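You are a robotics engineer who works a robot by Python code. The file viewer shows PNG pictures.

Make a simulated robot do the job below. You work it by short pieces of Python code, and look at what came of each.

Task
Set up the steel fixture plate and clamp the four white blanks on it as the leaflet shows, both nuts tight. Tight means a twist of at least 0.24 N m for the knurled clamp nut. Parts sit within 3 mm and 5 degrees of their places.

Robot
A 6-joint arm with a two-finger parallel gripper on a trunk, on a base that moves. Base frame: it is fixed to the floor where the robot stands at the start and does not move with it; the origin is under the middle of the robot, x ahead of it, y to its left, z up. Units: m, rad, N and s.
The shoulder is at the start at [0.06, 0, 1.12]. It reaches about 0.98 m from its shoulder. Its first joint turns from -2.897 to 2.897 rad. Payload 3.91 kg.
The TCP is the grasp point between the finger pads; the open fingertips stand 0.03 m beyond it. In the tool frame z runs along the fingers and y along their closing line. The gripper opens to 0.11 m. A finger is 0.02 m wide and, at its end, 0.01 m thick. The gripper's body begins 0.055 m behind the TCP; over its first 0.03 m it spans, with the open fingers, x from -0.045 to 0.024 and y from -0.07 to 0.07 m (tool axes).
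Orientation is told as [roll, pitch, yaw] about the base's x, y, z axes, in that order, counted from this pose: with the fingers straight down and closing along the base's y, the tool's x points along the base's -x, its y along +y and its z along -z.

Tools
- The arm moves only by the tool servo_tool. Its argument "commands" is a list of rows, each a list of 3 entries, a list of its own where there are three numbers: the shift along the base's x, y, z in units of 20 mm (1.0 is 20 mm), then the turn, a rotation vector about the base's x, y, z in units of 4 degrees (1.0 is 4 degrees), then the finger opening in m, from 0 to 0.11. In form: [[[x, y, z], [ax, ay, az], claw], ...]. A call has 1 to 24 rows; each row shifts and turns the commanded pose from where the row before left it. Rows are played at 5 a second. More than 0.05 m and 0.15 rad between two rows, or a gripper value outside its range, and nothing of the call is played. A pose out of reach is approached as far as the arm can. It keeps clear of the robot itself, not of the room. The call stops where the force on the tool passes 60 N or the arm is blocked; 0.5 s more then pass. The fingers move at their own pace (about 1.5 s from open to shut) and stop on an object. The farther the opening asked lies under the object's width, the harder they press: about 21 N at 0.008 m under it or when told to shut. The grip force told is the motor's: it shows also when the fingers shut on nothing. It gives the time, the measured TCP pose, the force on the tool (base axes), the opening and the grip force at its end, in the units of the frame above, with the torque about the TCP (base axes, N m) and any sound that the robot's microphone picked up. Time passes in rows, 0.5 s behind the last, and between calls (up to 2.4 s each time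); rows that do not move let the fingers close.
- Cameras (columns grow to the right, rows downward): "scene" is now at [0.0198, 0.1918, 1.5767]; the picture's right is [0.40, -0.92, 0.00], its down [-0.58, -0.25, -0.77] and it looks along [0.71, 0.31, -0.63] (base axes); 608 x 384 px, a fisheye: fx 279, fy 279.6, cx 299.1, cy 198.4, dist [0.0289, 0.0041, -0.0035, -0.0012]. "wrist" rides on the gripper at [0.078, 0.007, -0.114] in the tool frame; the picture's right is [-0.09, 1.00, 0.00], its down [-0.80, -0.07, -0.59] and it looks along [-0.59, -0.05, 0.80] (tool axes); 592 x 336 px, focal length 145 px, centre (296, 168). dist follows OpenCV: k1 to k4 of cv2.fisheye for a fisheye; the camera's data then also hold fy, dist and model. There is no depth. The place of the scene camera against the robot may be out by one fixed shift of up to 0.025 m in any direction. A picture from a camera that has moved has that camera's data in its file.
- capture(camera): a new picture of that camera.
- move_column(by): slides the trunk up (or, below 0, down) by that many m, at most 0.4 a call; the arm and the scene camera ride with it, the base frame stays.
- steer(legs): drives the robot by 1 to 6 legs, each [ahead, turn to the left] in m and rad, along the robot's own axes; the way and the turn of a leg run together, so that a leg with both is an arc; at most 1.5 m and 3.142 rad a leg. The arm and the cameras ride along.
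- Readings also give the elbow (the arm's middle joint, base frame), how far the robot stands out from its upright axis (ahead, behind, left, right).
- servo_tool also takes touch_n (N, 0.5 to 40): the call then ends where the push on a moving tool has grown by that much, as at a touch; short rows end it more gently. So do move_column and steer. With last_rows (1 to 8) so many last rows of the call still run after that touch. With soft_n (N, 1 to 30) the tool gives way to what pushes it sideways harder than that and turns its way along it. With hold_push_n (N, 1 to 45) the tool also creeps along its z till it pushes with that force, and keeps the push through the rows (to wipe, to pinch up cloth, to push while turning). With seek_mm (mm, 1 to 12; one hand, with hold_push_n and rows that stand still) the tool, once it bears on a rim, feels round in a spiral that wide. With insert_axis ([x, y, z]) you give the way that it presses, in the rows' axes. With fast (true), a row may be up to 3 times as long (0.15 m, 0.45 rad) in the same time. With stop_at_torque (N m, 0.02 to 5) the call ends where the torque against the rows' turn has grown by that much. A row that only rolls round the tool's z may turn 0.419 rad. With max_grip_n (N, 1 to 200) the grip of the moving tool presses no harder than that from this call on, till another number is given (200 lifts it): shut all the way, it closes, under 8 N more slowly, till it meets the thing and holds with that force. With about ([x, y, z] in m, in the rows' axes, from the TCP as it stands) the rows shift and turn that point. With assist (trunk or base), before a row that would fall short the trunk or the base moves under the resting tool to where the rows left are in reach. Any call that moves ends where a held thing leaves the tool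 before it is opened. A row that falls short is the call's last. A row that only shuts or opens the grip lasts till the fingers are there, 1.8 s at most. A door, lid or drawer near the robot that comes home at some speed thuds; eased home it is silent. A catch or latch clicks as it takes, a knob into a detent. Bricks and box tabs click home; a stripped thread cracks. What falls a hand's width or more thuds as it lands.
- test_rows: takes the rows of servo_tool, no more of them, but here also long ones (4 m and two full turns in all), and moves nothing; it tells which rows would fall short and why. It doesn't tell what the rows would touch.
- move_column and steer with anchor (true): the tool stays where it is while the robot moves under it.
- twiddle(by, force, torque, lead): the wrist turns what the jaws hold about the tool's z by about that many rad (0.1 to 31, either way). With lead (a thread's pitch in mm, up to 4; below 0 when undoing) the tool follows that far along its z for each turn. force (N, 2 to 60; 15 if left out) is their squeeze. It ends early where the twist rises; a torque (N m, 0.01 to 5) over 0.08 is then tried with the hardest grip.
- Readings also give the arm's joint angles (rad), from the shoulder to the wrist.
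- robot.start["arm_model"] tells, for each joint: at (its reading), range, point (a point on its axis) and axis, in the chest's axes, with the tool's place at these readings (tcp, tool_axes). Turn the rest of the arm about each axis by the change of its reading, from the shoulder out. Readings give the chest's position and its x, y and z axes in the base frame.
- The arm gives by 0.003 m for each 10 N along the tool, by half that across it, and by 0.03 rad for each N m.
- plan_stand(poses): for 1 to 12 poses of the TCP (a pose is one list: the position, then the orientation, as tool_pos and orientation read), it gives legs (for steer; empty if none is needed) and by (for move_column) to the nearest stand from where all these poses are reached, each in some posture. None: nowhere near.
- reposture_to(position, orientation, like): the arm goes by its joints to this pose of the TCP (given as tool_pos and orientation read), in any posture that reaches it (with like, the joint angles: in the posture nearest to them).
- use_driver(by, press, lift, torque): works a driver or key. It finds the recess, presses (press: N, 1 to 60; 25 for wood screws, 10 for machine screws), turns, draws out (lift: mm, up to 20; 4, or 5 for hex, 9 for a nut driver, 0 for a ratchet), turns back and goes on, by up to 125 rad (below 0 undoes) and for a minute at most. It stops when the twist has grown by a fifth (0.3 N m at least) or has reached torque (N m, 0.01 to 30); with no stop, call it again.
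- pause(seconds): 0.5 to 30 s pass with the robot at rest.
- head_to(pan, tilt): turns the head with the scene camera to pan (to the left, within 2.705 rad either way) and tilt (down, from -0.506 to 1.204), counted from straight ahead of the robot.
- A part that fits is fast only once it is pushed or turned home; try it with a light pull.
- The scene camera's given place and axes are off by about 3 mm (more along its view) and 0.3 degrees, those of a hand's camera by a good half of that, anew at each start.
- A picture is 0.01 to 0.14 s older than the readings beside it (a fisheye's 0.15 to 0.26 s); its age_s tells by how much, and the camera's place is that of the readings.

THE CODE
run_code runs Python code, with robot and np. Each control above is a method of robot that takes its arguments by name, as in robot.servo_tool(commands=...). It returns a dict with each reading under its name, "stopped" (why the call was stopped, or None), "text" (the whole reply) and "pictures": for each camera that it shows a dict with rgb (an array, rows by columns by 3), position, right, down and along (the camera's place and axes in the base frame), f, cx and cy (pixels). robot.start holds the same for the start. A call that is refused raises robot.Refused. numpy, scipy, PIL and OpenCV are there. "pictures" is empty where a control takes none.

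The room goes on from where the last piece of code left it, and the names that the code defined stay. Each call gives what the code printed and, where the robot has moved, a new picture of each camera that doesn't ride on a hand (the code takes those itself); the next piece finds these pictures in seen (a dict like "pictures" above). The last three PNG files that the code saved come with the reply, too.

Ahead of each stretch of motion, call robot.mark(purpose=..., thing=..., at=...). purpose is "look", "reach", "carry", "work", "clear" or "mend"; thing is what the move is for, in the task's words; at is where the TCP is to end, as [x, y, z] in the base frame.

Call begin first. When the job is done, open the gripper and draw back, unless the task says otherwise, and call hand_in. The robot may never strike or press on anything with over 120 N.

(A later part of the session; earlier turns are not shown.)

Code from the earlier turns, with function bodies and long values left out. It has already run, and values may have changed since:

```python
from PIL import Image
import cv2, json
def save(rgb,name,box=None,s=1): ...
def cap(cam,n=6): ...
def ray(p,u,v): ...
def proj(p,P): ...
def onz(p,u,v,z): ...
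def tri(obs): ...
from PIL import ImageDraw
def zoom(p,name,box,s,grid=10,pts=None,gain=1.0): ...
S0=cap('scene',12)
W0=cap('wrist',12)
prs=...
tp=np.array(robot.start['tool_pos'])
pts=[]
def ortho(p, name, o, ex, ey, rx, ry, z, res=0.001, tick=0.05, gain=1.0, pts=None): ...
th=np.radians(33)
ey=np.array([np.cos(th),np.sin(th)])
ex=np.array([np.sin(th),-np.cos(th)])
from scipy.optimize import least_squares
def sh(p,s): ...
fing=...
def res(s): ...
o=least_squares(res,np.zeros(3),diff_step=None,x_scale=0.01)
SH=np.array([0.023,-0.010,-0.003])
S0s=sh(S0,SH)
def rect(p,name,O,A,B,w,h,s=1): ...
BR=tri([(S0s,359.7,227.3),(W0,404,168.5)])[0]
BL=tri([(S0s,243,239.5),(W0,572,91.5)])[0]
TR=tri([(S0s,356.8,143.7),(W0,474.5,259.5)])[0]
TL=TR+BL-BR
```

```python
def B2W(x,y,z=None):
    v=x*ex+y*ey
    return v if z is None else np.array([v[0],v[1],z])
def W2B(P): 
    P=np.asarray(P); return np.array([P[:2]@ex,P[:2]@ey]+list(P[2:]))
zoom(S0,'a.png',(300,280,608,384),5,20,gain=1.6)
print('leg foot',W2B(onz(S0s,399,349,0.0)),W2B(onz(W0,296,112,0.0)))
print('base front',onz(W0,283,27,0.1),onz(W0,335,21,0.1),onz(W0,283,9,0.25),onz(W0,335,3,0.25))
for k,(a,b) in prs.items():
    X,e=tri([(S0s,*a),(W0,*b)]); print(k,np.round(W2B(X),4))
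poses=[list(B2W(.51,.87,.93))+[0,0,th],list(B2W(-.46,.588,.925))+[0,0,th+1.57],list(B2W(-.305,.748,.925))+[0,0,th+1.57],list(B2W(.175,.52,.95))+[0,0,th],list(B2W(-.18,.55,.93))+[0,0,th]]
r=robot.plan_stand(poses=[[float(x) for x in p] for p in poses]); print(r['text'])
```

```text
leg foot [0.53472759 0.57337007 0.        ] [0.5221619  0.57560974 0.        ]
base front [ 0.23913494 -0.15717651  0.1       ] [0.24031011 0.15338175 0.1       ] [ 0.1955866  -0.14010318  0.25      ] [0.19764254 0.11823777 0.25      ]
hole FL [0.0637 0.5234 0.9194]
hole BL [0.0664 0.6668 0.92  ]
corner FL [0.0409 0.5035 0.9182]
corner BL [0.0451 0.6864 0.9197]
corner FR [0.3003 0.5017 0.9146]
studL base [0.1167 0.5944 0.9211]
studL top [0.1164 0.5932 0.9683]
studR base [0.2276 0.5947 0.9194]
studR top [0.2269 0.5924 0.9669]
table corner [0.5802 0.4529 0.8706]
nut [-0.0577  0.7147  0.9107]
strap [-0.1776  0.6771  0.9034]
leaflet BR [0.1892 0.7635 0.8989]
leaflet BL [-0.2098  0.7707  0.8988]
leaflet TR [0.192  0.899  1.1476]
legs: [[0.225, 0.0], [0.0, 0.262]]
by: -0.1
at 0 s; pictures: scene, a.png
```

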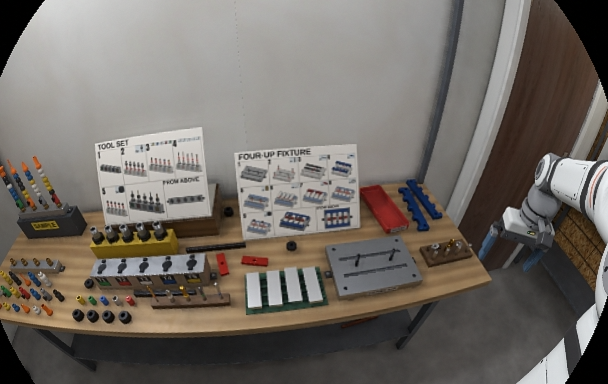

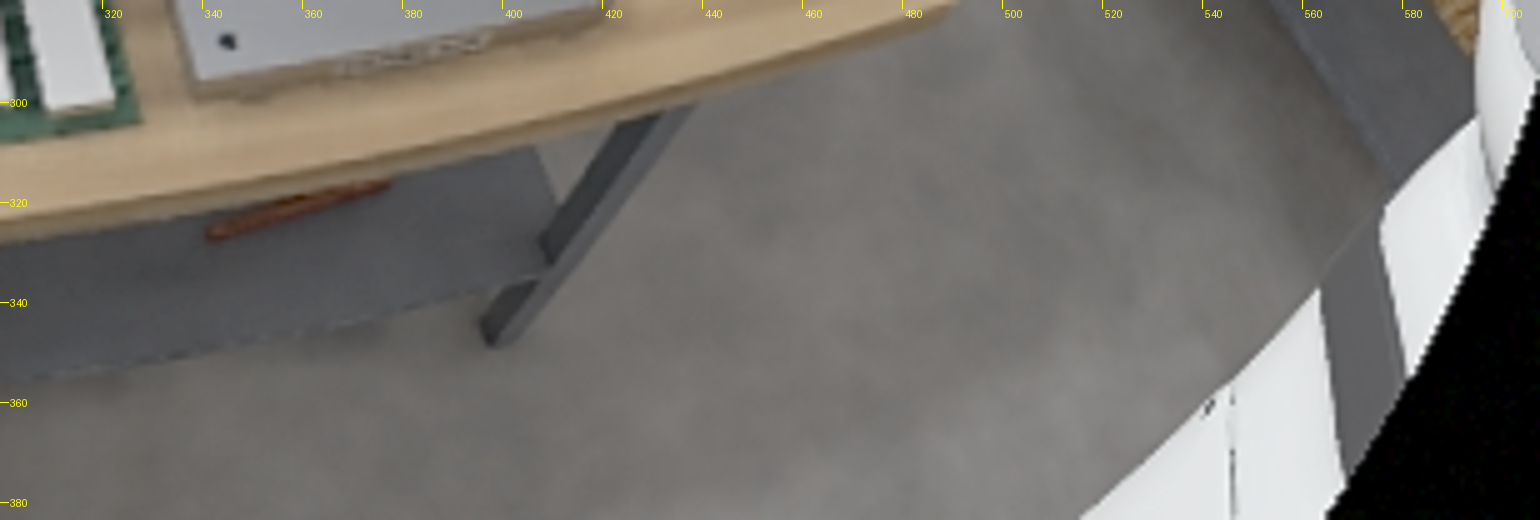

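```python
def arcs(legs,p=(0,0,0)):
    x,y,h=p
    for a,t in legs:
        c=a*np.sinc(t/2/np.pi); x+=c*np.cos(h+t/2); y+=c*np.sin(h+t/2); h+=t
    return np.array([x,y,h])
goal=np.r_[B2W(0.16,0.155),np.radians(32.3)]
o=least_squares(lambda v: arcs([[v[0],v[1]],[0,v[2]]])-goal,[0.2,-0.4,1.0]); v=o.x; print(v,o.fun)
robot.mark(purpose='reach',thing='steel fixture plate and its pins',at=[float(x) for x in B2W(0.26,0.645,1.125)])
r=robot.steer(legs=[[float(v[0]),float(v[1])],[0,float(v[2])]]); print(r['text'])
W1=cap('wrist',6); S1=cap('scene',6)
r=robot.move_column(by=-0.07); print(r['text'])
W2=cap('wrist',6); S2=cap('scene',6)
save(W1['rgb'],'a.png',None,2.5);save(W2['rgb'],'b.png',None,2.5);save(S2['rgb'],'c.png',None,2.5)
```

```text
[ 0.22466271 -0.45062239  1.01436373] [-1.41689438e-12 -2.52738108e-12  1.11022302e-16]
t: 5.4
tool_pos: [0.6843, 0.1366, 1.1962]
orientation: [-0.002, 0.001, 0.59]
force: [0.4, 0.2, 0.5]
wrist_torque: [0.0, -0.01, 0.0]
gripper_width: 0.11
grip_force: 0.0
joint angles: [0.229, 0.119, 0.0, 1.862, -0.002, 1.162, -0.227]
elbow: [0.3517, 0.0105, 1.5118]
trunk travel left (down, up): [-0.545, 0.065]
robot x, y, heading: [0.2277, -0.0521, 0.591]
stands out: [0.536, 0.26, 0.273, 0.263]
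chest position: [0.2238, -0.0514, 1.1198]
chest axes: [[0.8309, 0.5564, 0.0001], [-0.5564, 0.8309, 0.0], [-0.0001, -0.0001, 1.0]]
head pan, tilt: [0.41, 0.684]
t: 6.8
tool_pos: [0.6842, 0.1355, 1.126]
orientation: [-0.002, 0.0, 0.59]
force: [-0.1, 0.7, -0.3]
wrist_torque: [0.02, 0.01, 0.01]
gripper_width: 0.11
grip_force: 0.0
joint angles: [0.229, 0.117, 0.0, 1.859, -0.002, 1.166, -0.227]
elbow: [0.3527, 0.0133, 1.4435]
trunk travel left (down, up): [-0.475, 0.135]
robot x, y, heading: [0.2277, -0.0521, 0.591]
stands out: [0.536, 0.26, 0.273, 0.263]
chest position: [0.2242, -0.0525, 1.0499]
chest axes: [[0.8309, 0.5564, 0.0], [-0.5564, 0.8309, 0.0], [0.0001, 0.0, 1.0]]
head pan, tilt: [0.41, 0.684]
at 7 s; pictures: scene, a.png, b.png, c.png
```

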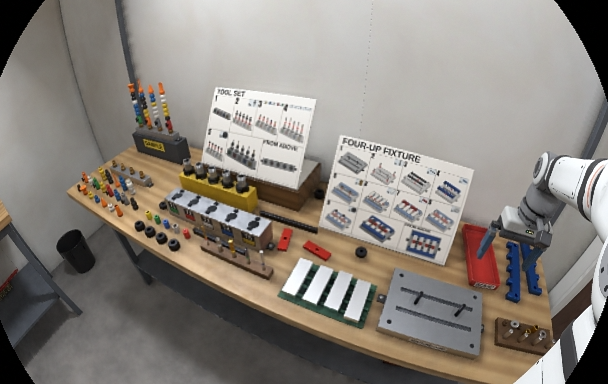

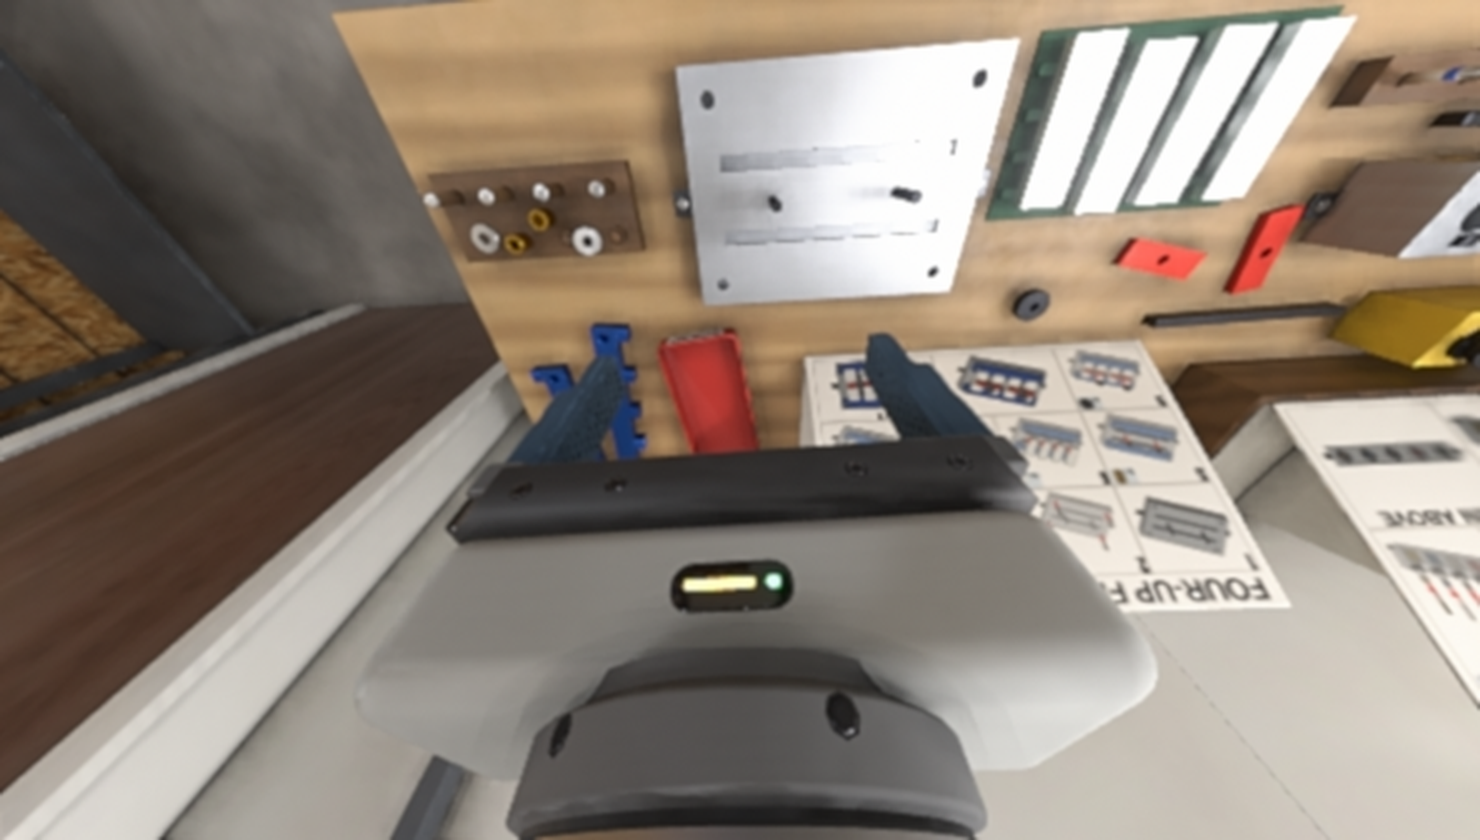

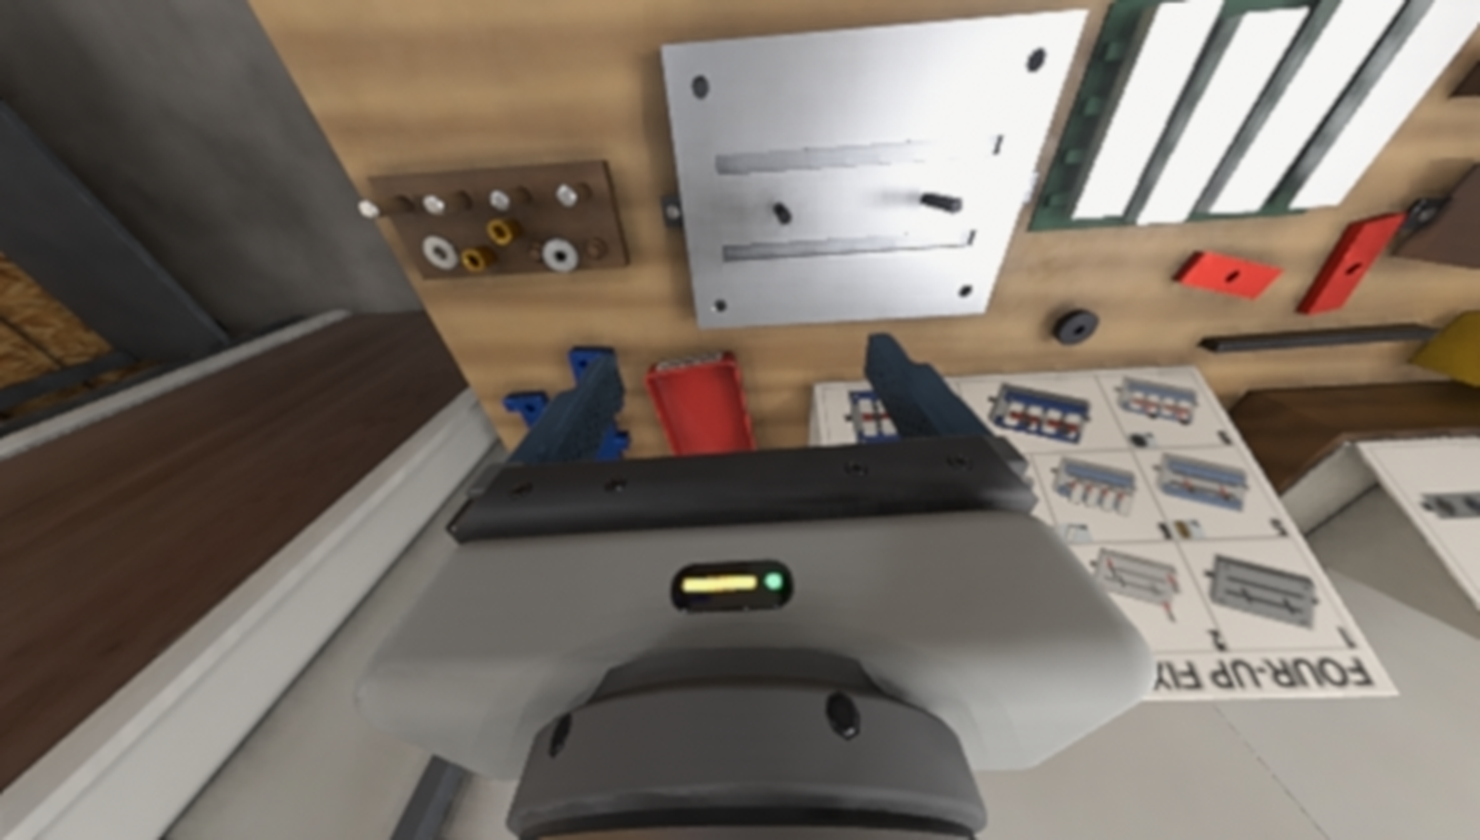

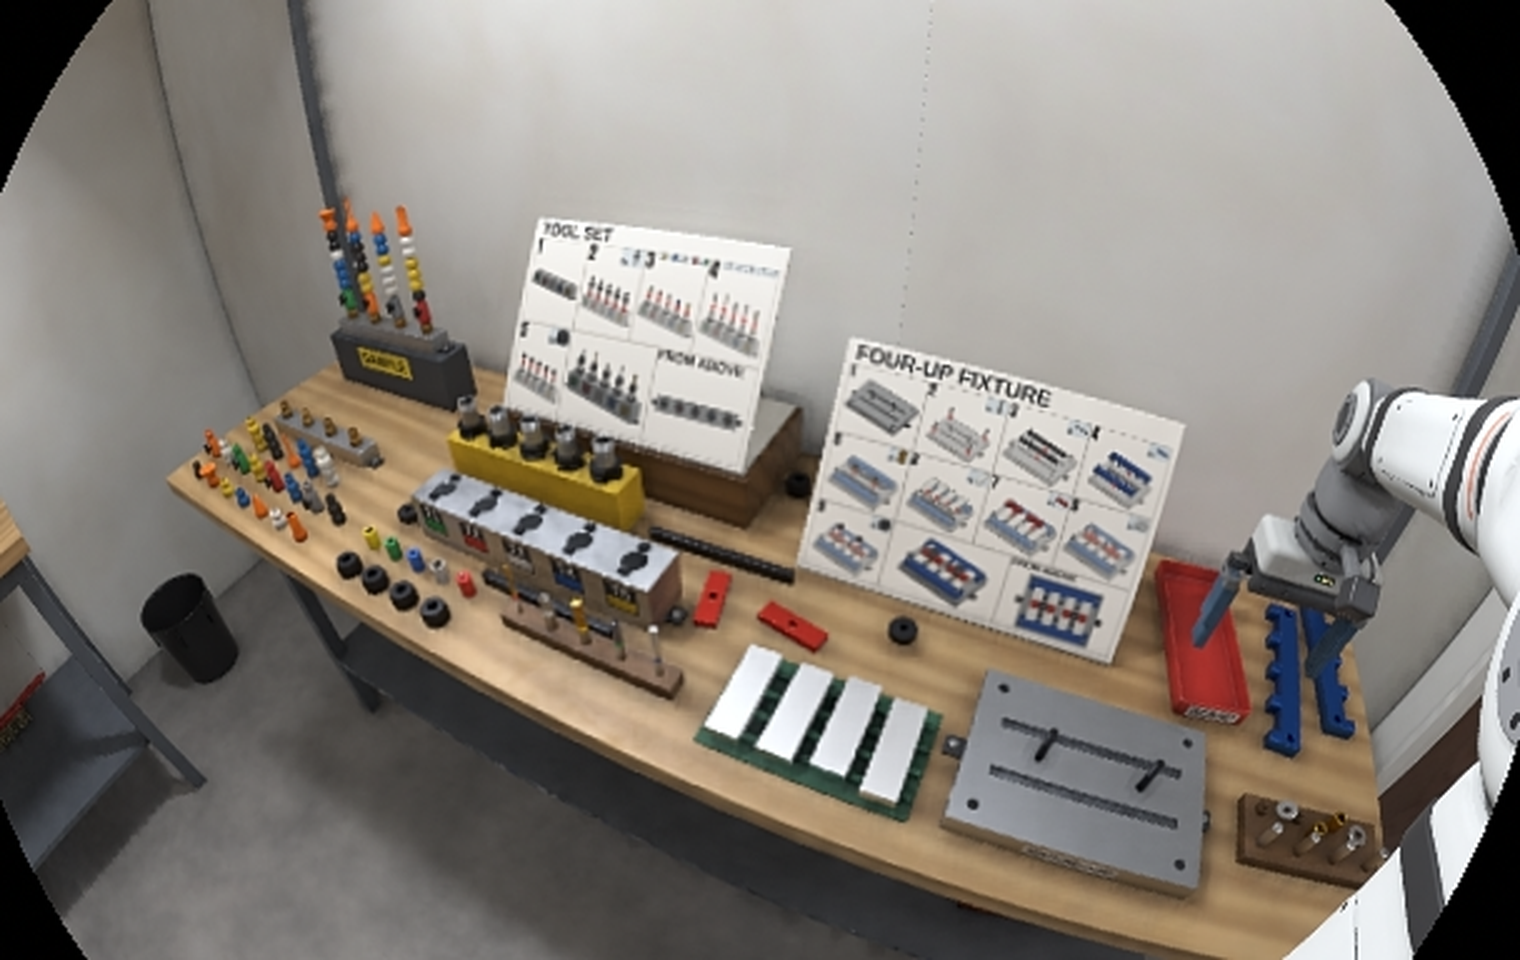

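```python
R2=r
for W in (W0,W1,W2): print({k:v for k,v in W.items() if k!='rgb'})
zoom(W2,'a.png',(135,50,265,125),11,gain=1.3)
zoom(W2,'b.png',(255,0,445,140),8)
zoom(S2,'c.png',(480,295,570,365),14,gain=1.3)
```

```text
{'position': array([ 0.4104, -0.0931,  1.309 ]), 'right': array([ 8.660e-02,  9.962e-01, -2.000e-04]), 'down': array([ 0.8018, -0.0696,  0.5935]), 'along': array([ 0.5912, -0.0516, -0.8048]), 'f': 145.1, 'cx': 296.0, 'cy': 168.0, 'age_s': 0.054}
{'position': array([0.6147, 0.0976, 1.3103]), 'right': array([-0.4812,  0.8766, -0.0028]), 'down': array([0.7044, 0.3885, 0.594 ]), 'along': array([ 0.5219,  0.2839, -0.8044]), 'f': 145.1, 'cx': 296.0, 'cy': 168.0, 'age_s': 0.054}
{'position': array([0.6162, 0.0979, 1.2412]), 'right': array([-0.4814,  0.8765, -0.0029]), 'down': array([0.7041, 0.3887, 0.5942]), 'along': array([ 0.522 ,  0.284 , -0.8044]), 'f': 145.1, 'cx': 296.0, 'cy': 168.0, 'age_s': 0.027}
at 7 s; pictures: a.png, b.png, c.png
```

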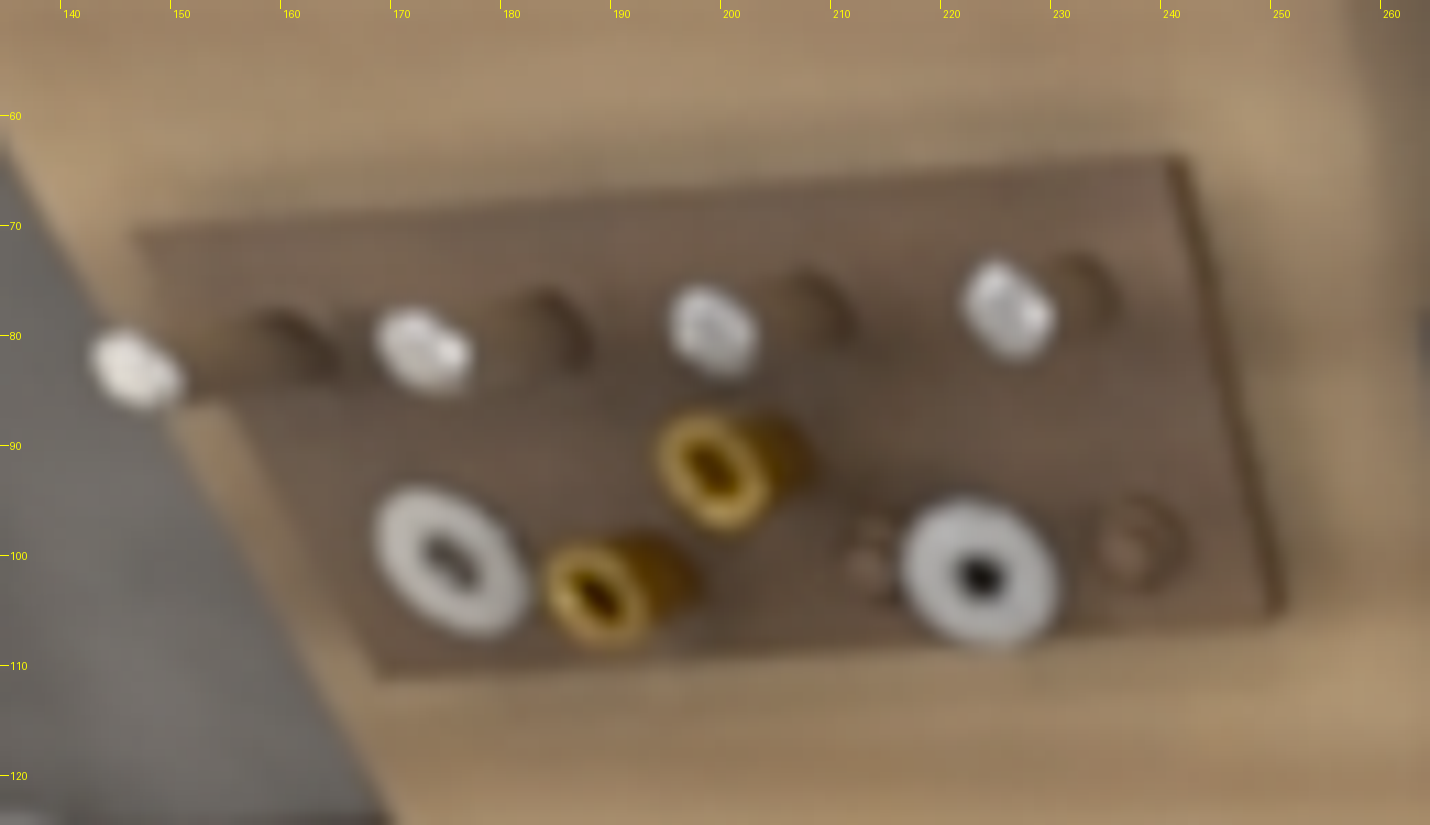

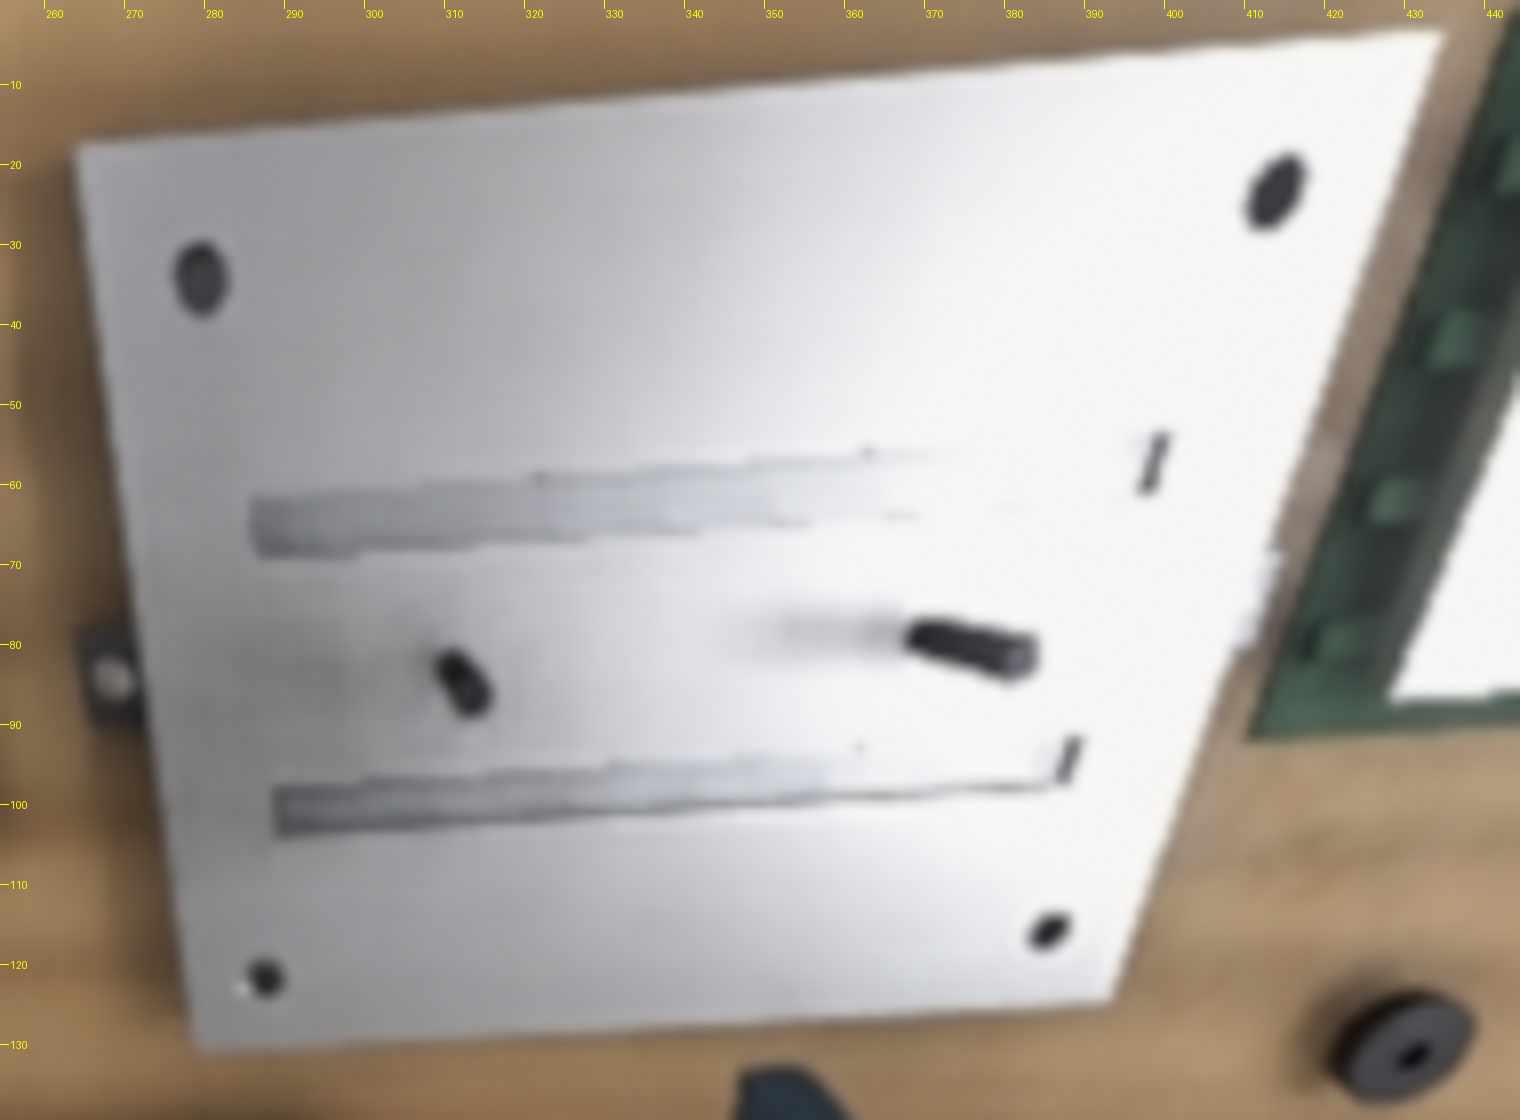

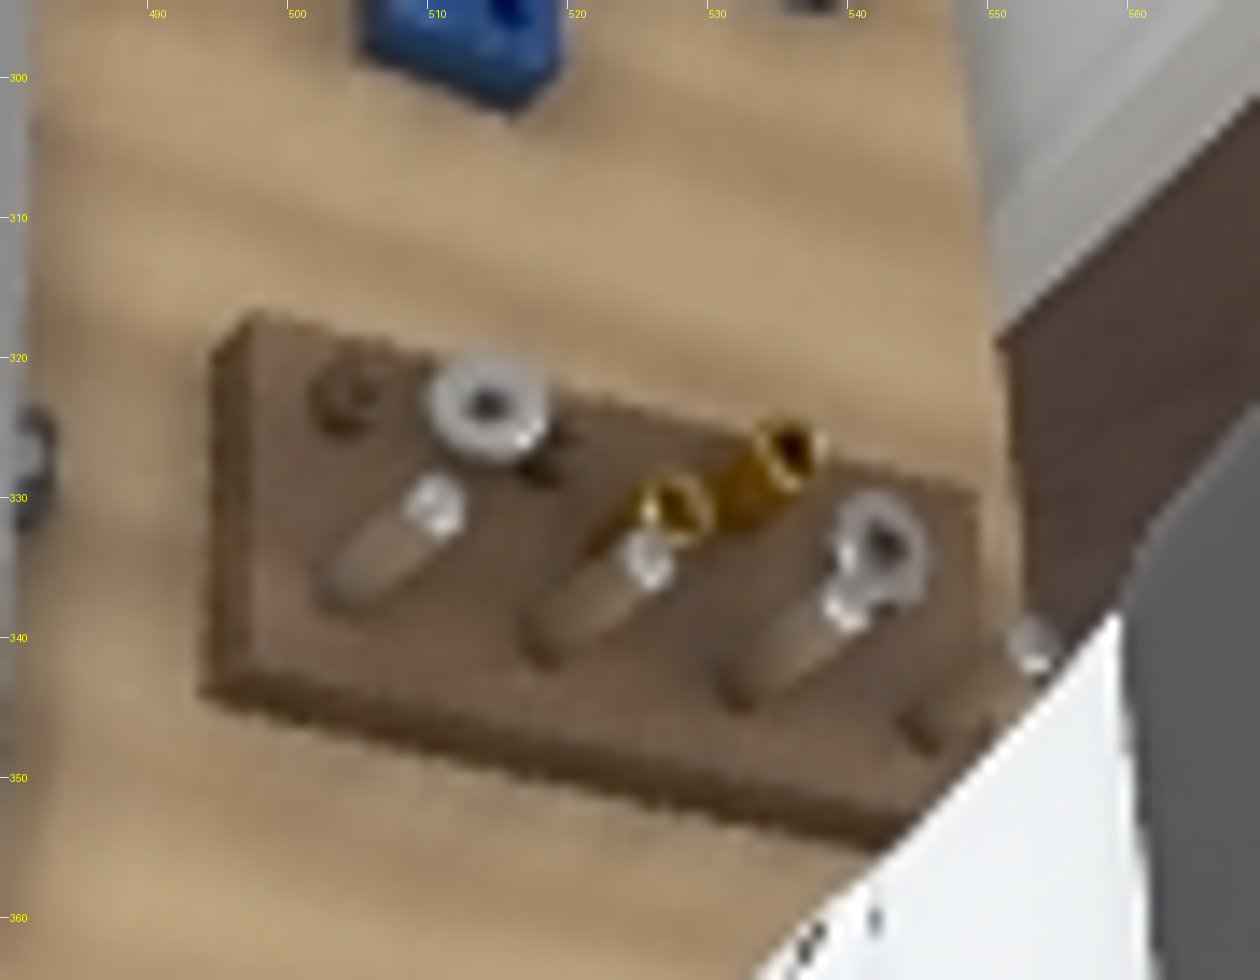

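```python
zoom(W1,'a.png',(160,50,270,115),13,gain=1.3)
zoom(W1,'b.png',(262,5,430,135),8)
zoom(S2,'c.png',(350,240,500,365),9,gain=1.2)
```

```text
at 7 s; pictures: a.png, b.png, c.png
```

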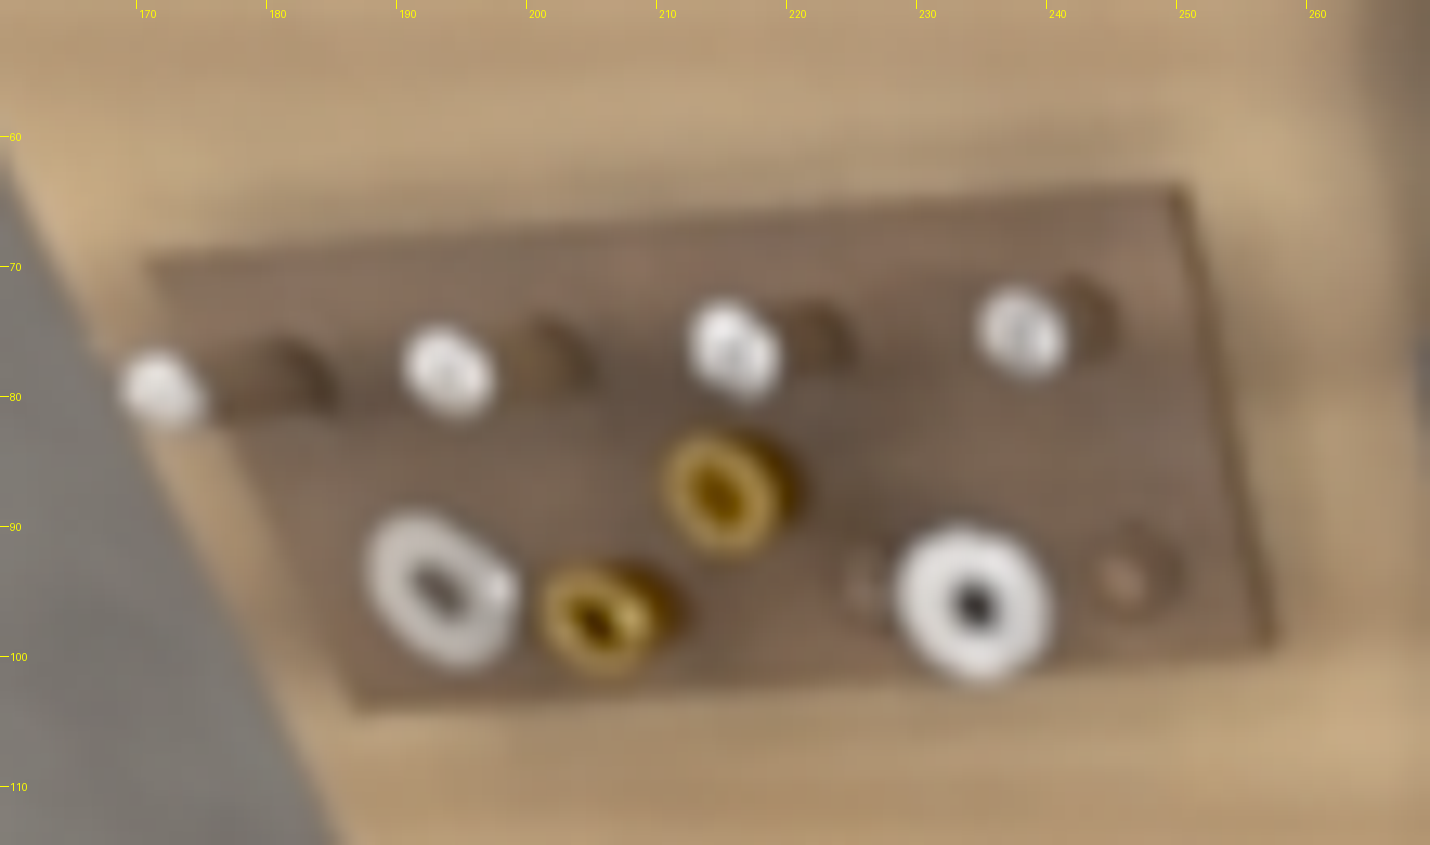

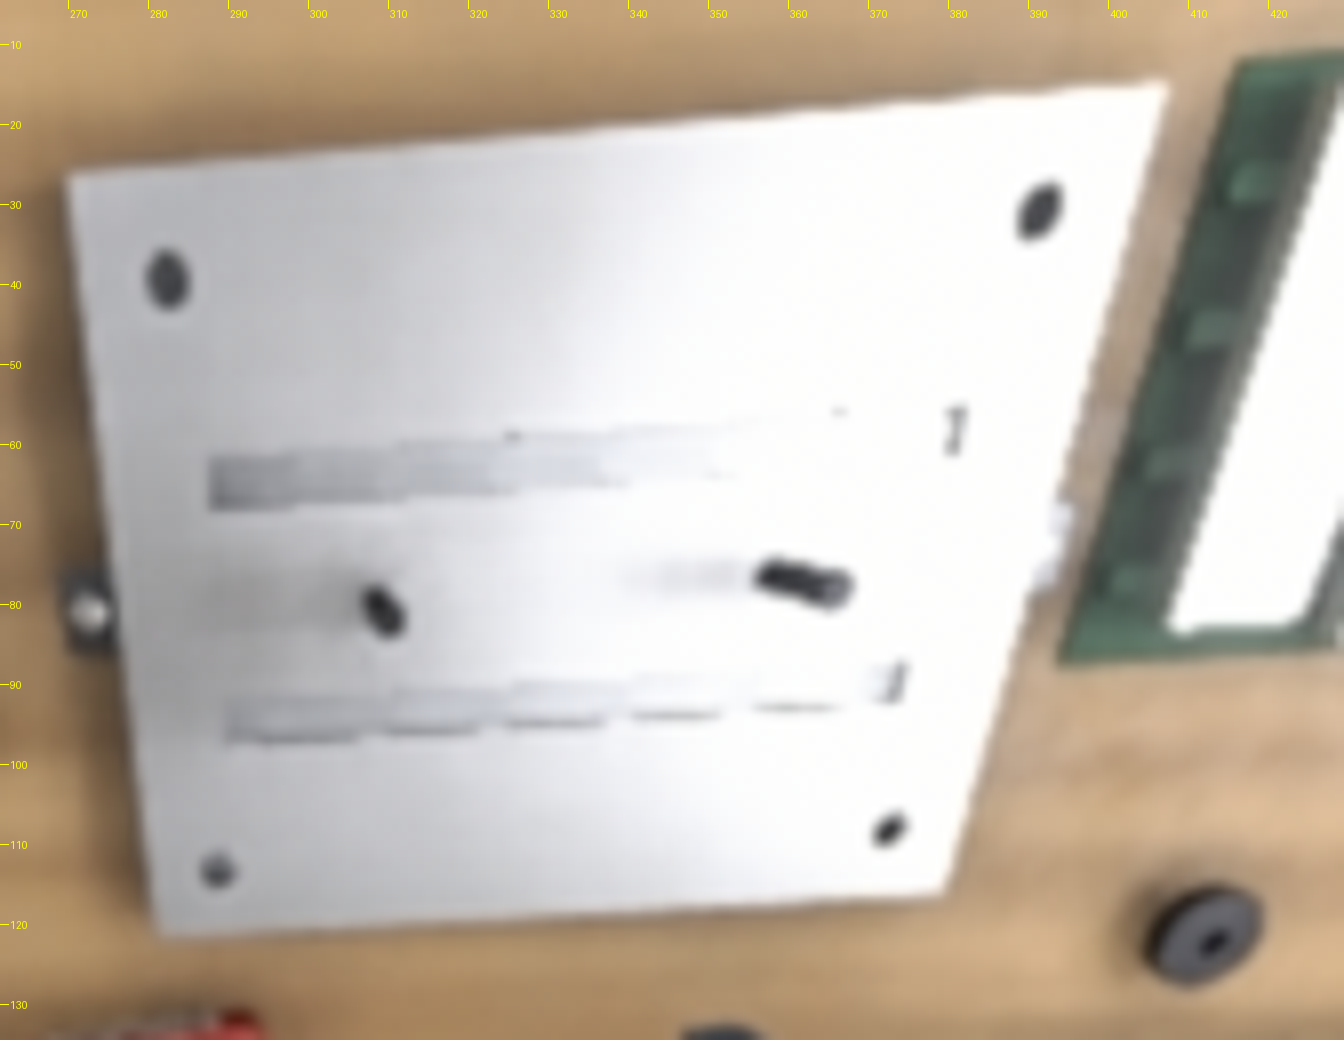

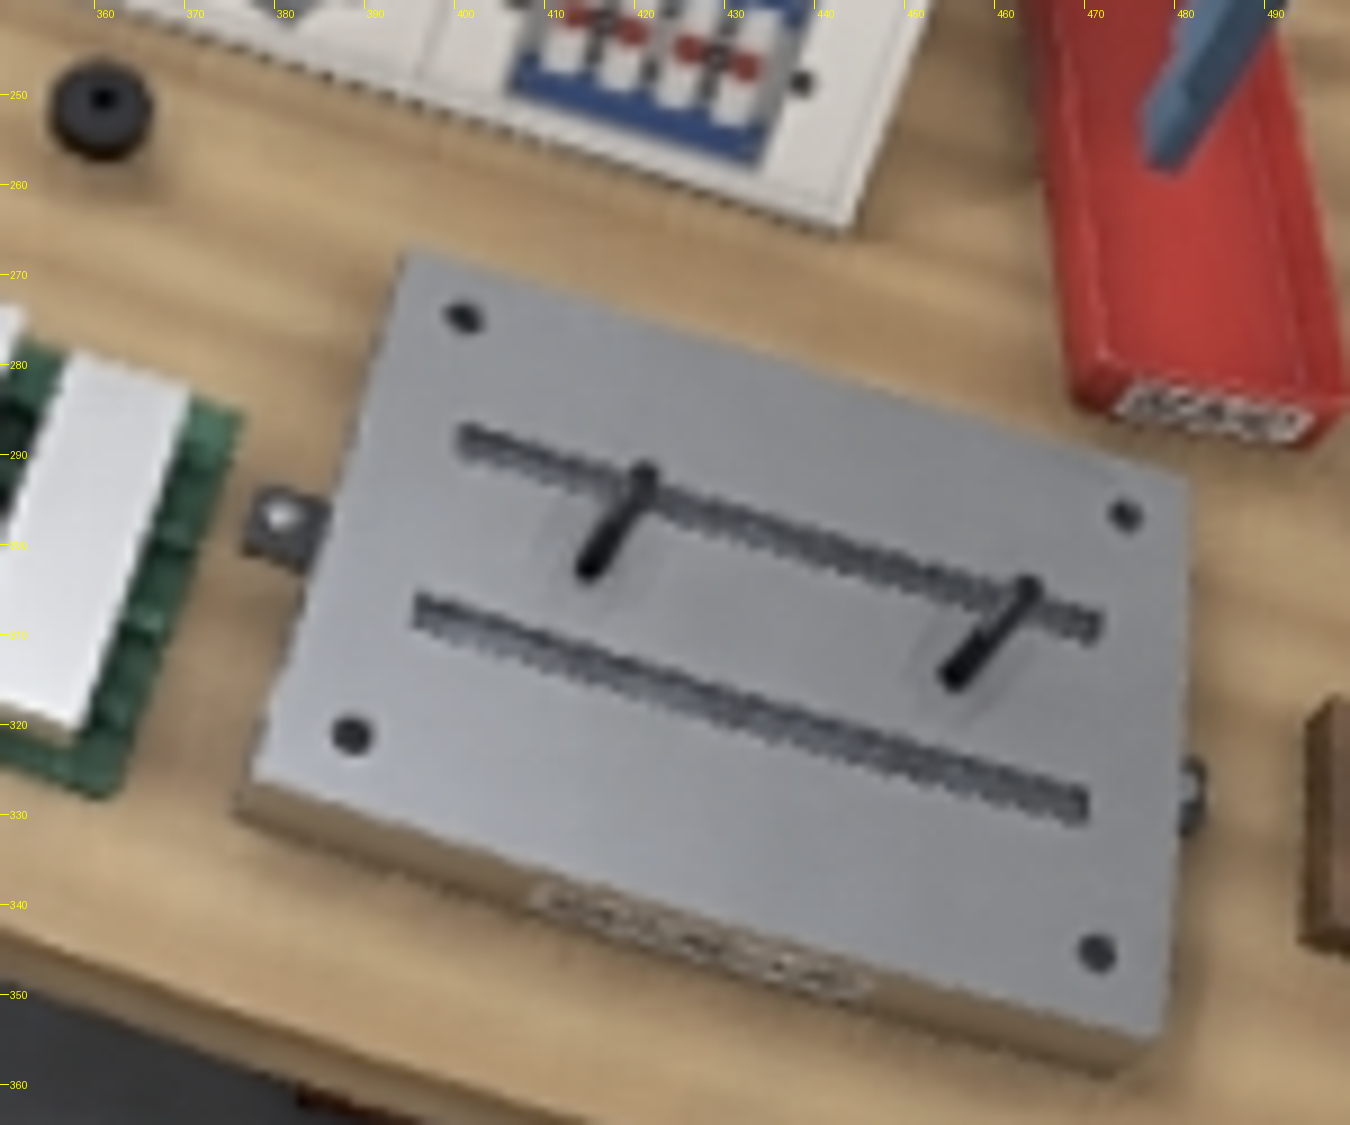

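```python
from scipy.spatial.transform import Rotation as Rot
VIEWS={}; OBS=[]
def addobs(name,p,box,s,d,sig=0.35):
    VIEWS[name]=p
    for k,(x,y) in d.items():
        if s==0: u,v=x,y
        else: u,v=box[0]+x/s-0.5,box[1]+y/s-0.5
        OBS[:]=[o for o in OBS if not(o[0]==name and o[1]==k)]
        OBS.append((name,k,u,v,sig))
addobs('S0',S0,(320,220),9,dict(hFL=(229,614),hBL=(124,264),hBR=(689,184),hFR=(847,499),sLt=(349,316),sRt=(665,267),p1=(1045,288),p2=(1153,266),p4=(1351,224),w1=(1037,234),w2=(1249,215)))
addobs('S0',S0,(0,120),4.5,dict(nut1=(1312,556),st1=(1147,632),st2=(999,643)),0.6)
addobs('W0',W0,(250,0),4,dict(hFL=(759,323),hBL=(786,516),sLt=(738,502),sRt=(549,601),p1=(331,671),p2=(278,699),w1=(316,702),nut1=(1002,455),st1=(1264,264),cFL=(800,259),cBL=(827,519),cFR=(369,531)),0.5)
addobs('W1',W1,(262,5),8,dict(hFR=(168,280),hFL=(1040,211),hBL=(889,830),hBR=(218,871),cFR=(67,175),cFL=(1169,81),cBL=(945,895),cBR=(157,937),sLt=(833,589),sRt=(389,622),sLb=(773,575),sRb=(378,602),nut1=(1214,941)))
addobs('W1',W1,(160,50),13,dict(p1=(1022,333),p2=(735,350),p3=(448,371),p4=(163,390),w1=(974,604),w2=(440,590),b1=(722,494),b2=(598,620)))
addobs('W2',W2,(255,0),8,dict(hFR=(202,279),hFL=(1276,193),hBL=(1049,931),hBR=(265,978),cFR=(75,146),cFL=(1446,29),cBL=(1112,1001),cBR=(196,1054),sLt=(1016,658),sRt=(473,698),sLb=(925,637),sRb=(453,668),nut1=(1414,1056)))
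addobs('W2',W2,(135,50),11,dict(p1=(1009,311),p2=(713,332),p3=(423,351),p4=(136,370),w1=(980,576),w2=(450,562),b1=(714,472),b2=(597,595)))
addobs('S2',S2,(350,240),9,dict(hFL=(352,735),hBL=(464,317),hBR=(1125,515),hFR=(1097,953),cFL=(252,775),cBL=(408,247),cBR=(1192,480),cFR=(1161,1038),sLt=(645,476),sRt=(1028,589),sLb=(588,568),sRb=(953,677),nut1=(103,98)))
addobs('S2',S2,(480,295),14,dict(p1=(436,507),p2=(649,560),p3=(846,603),p4=(1032,645),w1=(489,404),w2=(882,548),b1=(678,511),b2=(793,449)))
def Rm(p): return np.array([p['right'],p['down'],p['along']]).T
def adj(p,m,e=None):
    R=Rm(p); U,_,Vt=np.linalg.svd(R); R=U@Vt
    q=dict(p); pos=np.array(p['position'])+R@m[:3]; R=R@Rot.from_rotvec(m[3:6]).as_matrix()
    if e is not None: pos=pos+e[:3]; R=Rot.from_rotvec(e[3:6]).as_matrix()@R
    q['position']=pos; q['right'],q['down'],q['along']=R.T; return q
MW=np.zeros(6); MS=np.zeros(6); PT={}; EV={}
EXTRA=[]
def bundle(show=True,sp=0.0007,sr=0.0012):
    global MW,MS
    names=sorted({o[1] for o in OBS}); names=[n for n in names if sum(o[1]==n for o in OBS)>=2]
    vs=list(VIEWS)
    for n in names:
        if n not in PT: PT[n]=tri([(adj(VIEWS[o[0]],MS if 'model' in VIEWS[o[0]] else MW),o[2],o[3]) for o in OBS if o[1]==n])[0]
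    x0=np.r_[MW,MS,np.concatenate([EV.get(v,np.zeros(6)) for v in vs]),np.concatenate([PT[n] for n in names])]
    by={v:[o for o in OBS if o[0]==v and o[1] in names] for v in vs}
    idx={v:[names.index(o[1]) for o in by[v]] for v in vs}; uv={v:np.array([o[2:4] for o in by[v]]) for v in vs}; sg={v:np.array([o[4] for o in by[v]]) for v in vs}
    def f(x):
        mw,ms=x[:6],x[6:12]; E=x[12:12+6*len(vs)].reshape(-1,6); X=x[12+6*len(vs):].reshape(-1,3); r=[]
        for v,e in zip(vs,E):
            if not by[v]: continue
            q=adj(VIEWS[v],ms if 'model' in VIEWS[v] else mw,e)
            r.append(((proj(q,X[idx[v]])-uv[v])/sg[v][:,None]).ravel())
        r.append(mw/np.array([.002,.002,.003,.004,.004,.004])); r.append(ms/np.array([.015]*3+[.006]*3))
        r.append((E/np.array([sp]*3+[sr]*3)).ravel())
        D=dict(zip(names,X))
        for g in EXTRA: r.append(np.atleast_1d(g(D,mw)))
        return np.concatenate(r)
    o=least_squares(f,x0,x_scale=0.001,loss='soft_l1',f_scale=2)
    x=o.x; MW,MS=x[:6].copy(),x[6:12].copy()
    for v,e in zip(vs,x[12:12+6*len(vs)].reshape(-1,6)): EV[v]=e
    sd=np.sqrt(np.diag(np.linalg.inv(o.jac.T@o.jac)))
    for n,X in zip(names,x[12+6*len(vs):].reshape(-1,3)): PT[n]=X
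    print('MW',np.round(MW*1000,1),'+-',np.round(sd[:6]*1000,1),'MS',np.round(MS*1000,1),'rms',np.std(o.fun).round(2))
    if show:
        for n,s in zip(names,sd[12+6*len(vs):].reshape(-1,3)): print(n,np.round(W2B(PT[n])*1000,1),np.round(s*1000,1))
    for v in vs:
        if not by[v]: continue
        q=V(v); e=proj(q,np.array([PT[o[1]] for o in by[v]]))-uv[v]
        bad=[(o[1],np.round(a,1)) for o,a in zip(by[v],e) if np.hypot(*a)>2.5*o[4]]
        if show or bad: print(v,np.round(EV[v]*1000,1),bad)
def V(v): return adj(VIEWS[v],MS if 'model' in VIEWS[v] else MW,EV.get(v))
def flat(D,mw):
    z=np.array([D[k][2] for k in('hFL','hFR','hBL','hBR','cFL','cFR','cBL','cBR','sLb','sRb')]); return (z-z.mean())/0.0002
EXTRA.append(flat)
bundle()
```

```text
MW [-0.  -0.6 -0.4 -3.4  3.4  3.4] +- [1.9 1.8 2.7 3.2 2.8 3. ] MS [  3.5 -13.1  -5.8   3.8  -2.   -3.6] rms 0.39
b1 [449.4 606.3 916.5] [3.3 2.7 4.3]
b2 [479.6 624.7 919.1] [3.6 2.8 4.3]
cBL [ 32.8 707.8 906.3] [2.3 2.1 3.7]
cBR [303.7 703.4 906.3] [3.1 2.1 3.7]
cFL [ 30.4 513.9 906.3] [1.8 1.6 3.7]
cFR [300.  510.2 906.3] [2.3 2.  3.7]
hBL [ 56.5 685.8 906.3] [2.2 1.9 3.7]
hBR [280.1 682.4 906.3] [2.9 2.  3.7]
hFL [ 54.  535.2 906.3] [1.8 1.6 3.7]
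hFR [277.5 531.8 906.3] [2.3 1.9 3.7]
nut1 [-74.2 737.1 896.7] [2.2 2.6 4.1]
p1 [380.9 585.2 930.7] [2.8 2.2 3.8]
p2 [430.9 584.2 930.8] [3.  2.5 3.8]
p3 [480.4 583.4 931.3] [3.3 2.8 4.1]
p4 [530.4 582.5 931.1] [3.5 3.1 3.9]
sLb [108.3 610.  906.3] [2.1 1.7 3.7]
sLt [109.4 609.3 955.9] [2.  1.7 3.6]
sRb [224.6 608.  906.3] [2.4 1.8 3.7]
sRt [225.  608.  955.9] [2.3 1.8 3.6]
st1 [-198.1  695.9  889.6] [2.3 3.8 4.5]
w1 [413.6 629.6 903.8] [3.2 2.4 4. ]
w2 [519.1 620.  899.4] [3.7 3.  4.3]
S0 [-0.2  0.7  0.1  0.9  0.2  1. ] []
W0 [ 0.2 -0.5  0.4 -0.4 -0.4 -0. ] []
W1 [ 0.1  0.2 -0.3  0.2 -0.   0.1] []
W2 [-0.6  0.1 -0.1  0.3  0.5 -0.1] []
S2 [ 0.6 -0.4 -0.  -0.5 -0.8 -0.8] []
at 7 s; pictures: none, as the robot has not moved
```

```python
d=(PT['hFR']-PT['hFL']+PT['hBR']-PT['hBL']); th=np.arctan2(d[1],d[0])+np.pi/2; print(np.degrees(th))
ey=np.array([np.cos(th),np.sin(th)]); ex=np.array([np.sin(th),-np.cos(th)])
def Bw(p): return B2W(*p)
def rdR(r): return Rot.from_euler('xyz',r['orientation'])
CUR={'p':np.array([0.6846,0.1361,1.1264]),'R':Rot.from_euler('xyz',[-0.001,0.0005,0.590]),'g':0.11}
LAST=R2
def brief(r):
    print('t',r['t'],'stop:',r['stopped'],'| tcp B',np.round(W2B(r['tool_pos'])*1000,1),'cmd',np.round(W2B(CUR['p'])*1000,1),'rpy',np.round(np.degrees(np.array(r['orientation'])-[0,0,th]),2),'F(B)',np.round(W2B(r['force']),1),'T(B)',np.round(W2B(r['wrist_torque']),2),'w',r['gripper_width'],'gf',r['grip_force'])
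    std=('t:','tool_pos','orientation','force:','wrist_torque','gripper_width','grip_force','joint angles','elbow','trunk travel','robot x','stands out','chest','head pan')
    for l in r['text'].split('\n'):
        if l.strip() and not l.startswith(std): print('   >',l)
def YR(deg,tilt=None):
    R=Rot.from_euler('z',th+np.radians(deg))
    return R if tilt is None else Rot.from_rotvec(np.r_[B2W(*np.radians(tilt)),0])*R
def plan(wps,yaw=None,g=None,v=0.04,blend=0.03,rot=(0.0,1.0),gat=0.0,tilt=None,acc=0.02,vend=None):
    """wps: bench-frame waypoints; corners rounded; the turn is spread over the part rot of the way"""
    P=[CUR['p']]+[Bw(w) for w in wps]
    dense=[P[0]]
    for i in range(1,len(P)):
        if i<len(P)-1:
            a,b,c=P[i-1],P[i],P[i+1]; la=np.linalg.norm(b-a); lc=np.linalg.norm(c-b)
            if la<1e-6 or lc<1e-6: dense.append(b); continue
            s=b-(b-a)/la*min(blend,la/2); e=b+(c-b)/lc*min(blend,lc/2)
            for t in np.linspace(0,1,12): dense.append((1-t)**2*s+2*t*(1-t)*b+t*t*e)
        else: dense.append(P[i])
    dense=np.array(dense); S=np.r_[0,np.cumsum(np.linalg.norm(np.diff(dense,axis=0),axis=1))]; L=S[-1]
    R1=CUR['R'] if yaw is None else YR(yaw,tilt)
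    rv=(R1*CUR['R'].inv()).as_rotvec()
    n=1
    while True:
        w=np.array([min(v,acc*(i+0.7),(vend or acc)*(n-i-0.3)) for i in range(n)])
        fr=np.r_[0,np.cumsum(w)/w.sum()]
        q=np.clip((fr-rot[0])/(rot[1]-rot[0]),0,1)
        if w.sum()>=L and np.max(np.diff(q))*np.linalg.norm(rv)<=0.145: break
        n+=1
    pts=np.array([np.interp(fr*L,S,dense[:,k]) for k in range(3)]).T
    rows=[]
    for i in range(n):
        gg=CUR['g'] if (g is None or fr[i+1]<gat) else g
        rows.append([[float(x) for x in (pts[i+1]-pts[i])/0.02],[float(x) for x in rv*(q[i+1]-q[i])/np.radians(4)],float(gg)])
    return rows
def play(rows,quiet=False,**kw):
    global LAST
    for i in range(0,len(rows),24):
        ch=rows[i:i+24]
        r=robot.servo_tool(commands=ch,**kw); LAST=r
        for row in ch:
            CUR['p']=CUR['p']+np.array(row[0])*0.02; CUR['R']=Rot.from_rotvec(np.array(row[1])*np.radians(4))*CUR['R']; CUR['g']=row[2]
        if r['stopped'] or any(k in kw for k in('hold_push_n','soft_n','seek_mm')):
            CUR['p']=np.array(r['tool_pos'])
            if 'soft_n' in kw or 'stop_at_torque' in kw: CUR['R']=rdR(r)
        if r['stopped']: break
    if not quiet: brief(r)
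    return r
def go(wps,kw={},**k): return play(plan(wps,**k),**kw)
def grip(g,**kw): return play([[[0,0,0],[0,0,0],float(g)]],**kw)
def mark(purpose,thing,at): robot.mark(purpose=purpose,thing=thing,at=[round(float(x),4) for x in Bw(at)])
def PB(n): return W2B(PT[n])
def here(): return W2B(CUR['p'])
for n in PT: print(n,np.round(PB(n)*1000,1))
p=PB('p1'); tgt=[p[0],p[1],p[2]+0.06]
mark('reach','dowel pin 1',[p[0],p[1],p[2]+0.016])
go([[p[0],p[1],p[2]+0.10],tgt],yaw=0,g=0.032,rot=(0,0.8))
W3=cap('wrist',6); W3['read']=LAST
save(W3['rgb'],'a.png',None,2.5)
```

```text
32.116548839972545
b1 [440.  613.2 916.5]
b2 [470.  632.  919.1]
cBL [ 21.9 708.2 906.3]
cBR [292.8 708.  906.3]
cFL [ 22.5 514.3 906.3]
cFR [292.1 514.7 906.3]
hBL [ 45.9 686.6 906.3]
hBR [269.6 686.6 906.3]
hFL [ 45.8 536.  906.3]
hFR [269.2 536.  906.3]
nut1 [-85.6 735.8 896.7]
p1 [371.8 591.  930.7]
p2 [421.8 590.8 930.8]
p3 [471.4 590.8 931.3]
p4 [521.4 590.6 931.1]
sLb [ 98.9 611.6 906.3]
sLt [100.  610.9 955.9]
sRb [215.2 611.4 906.3]
sRt [215.6 611.4 955.9]
st1 [-208.8  692.8  889.6]
w1 [403.8 635.9 903.8]
w2 [509.5 627.9 899.4]
t 8.6 stop: None | tcp B [371.  591.6 990.3] cmd [371.8 591.  990.7] rpy [-0.11  0.23 -0.26] F(B) [-0.2 -0.9  0.6] T(B) [-0.02 -0.03  0.  ] w 0.0321 gf 0.1
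   > joints allow a turn about the tool's z of: [3.491, -2.443]
at 9 s; pictures: scene, a.png
```

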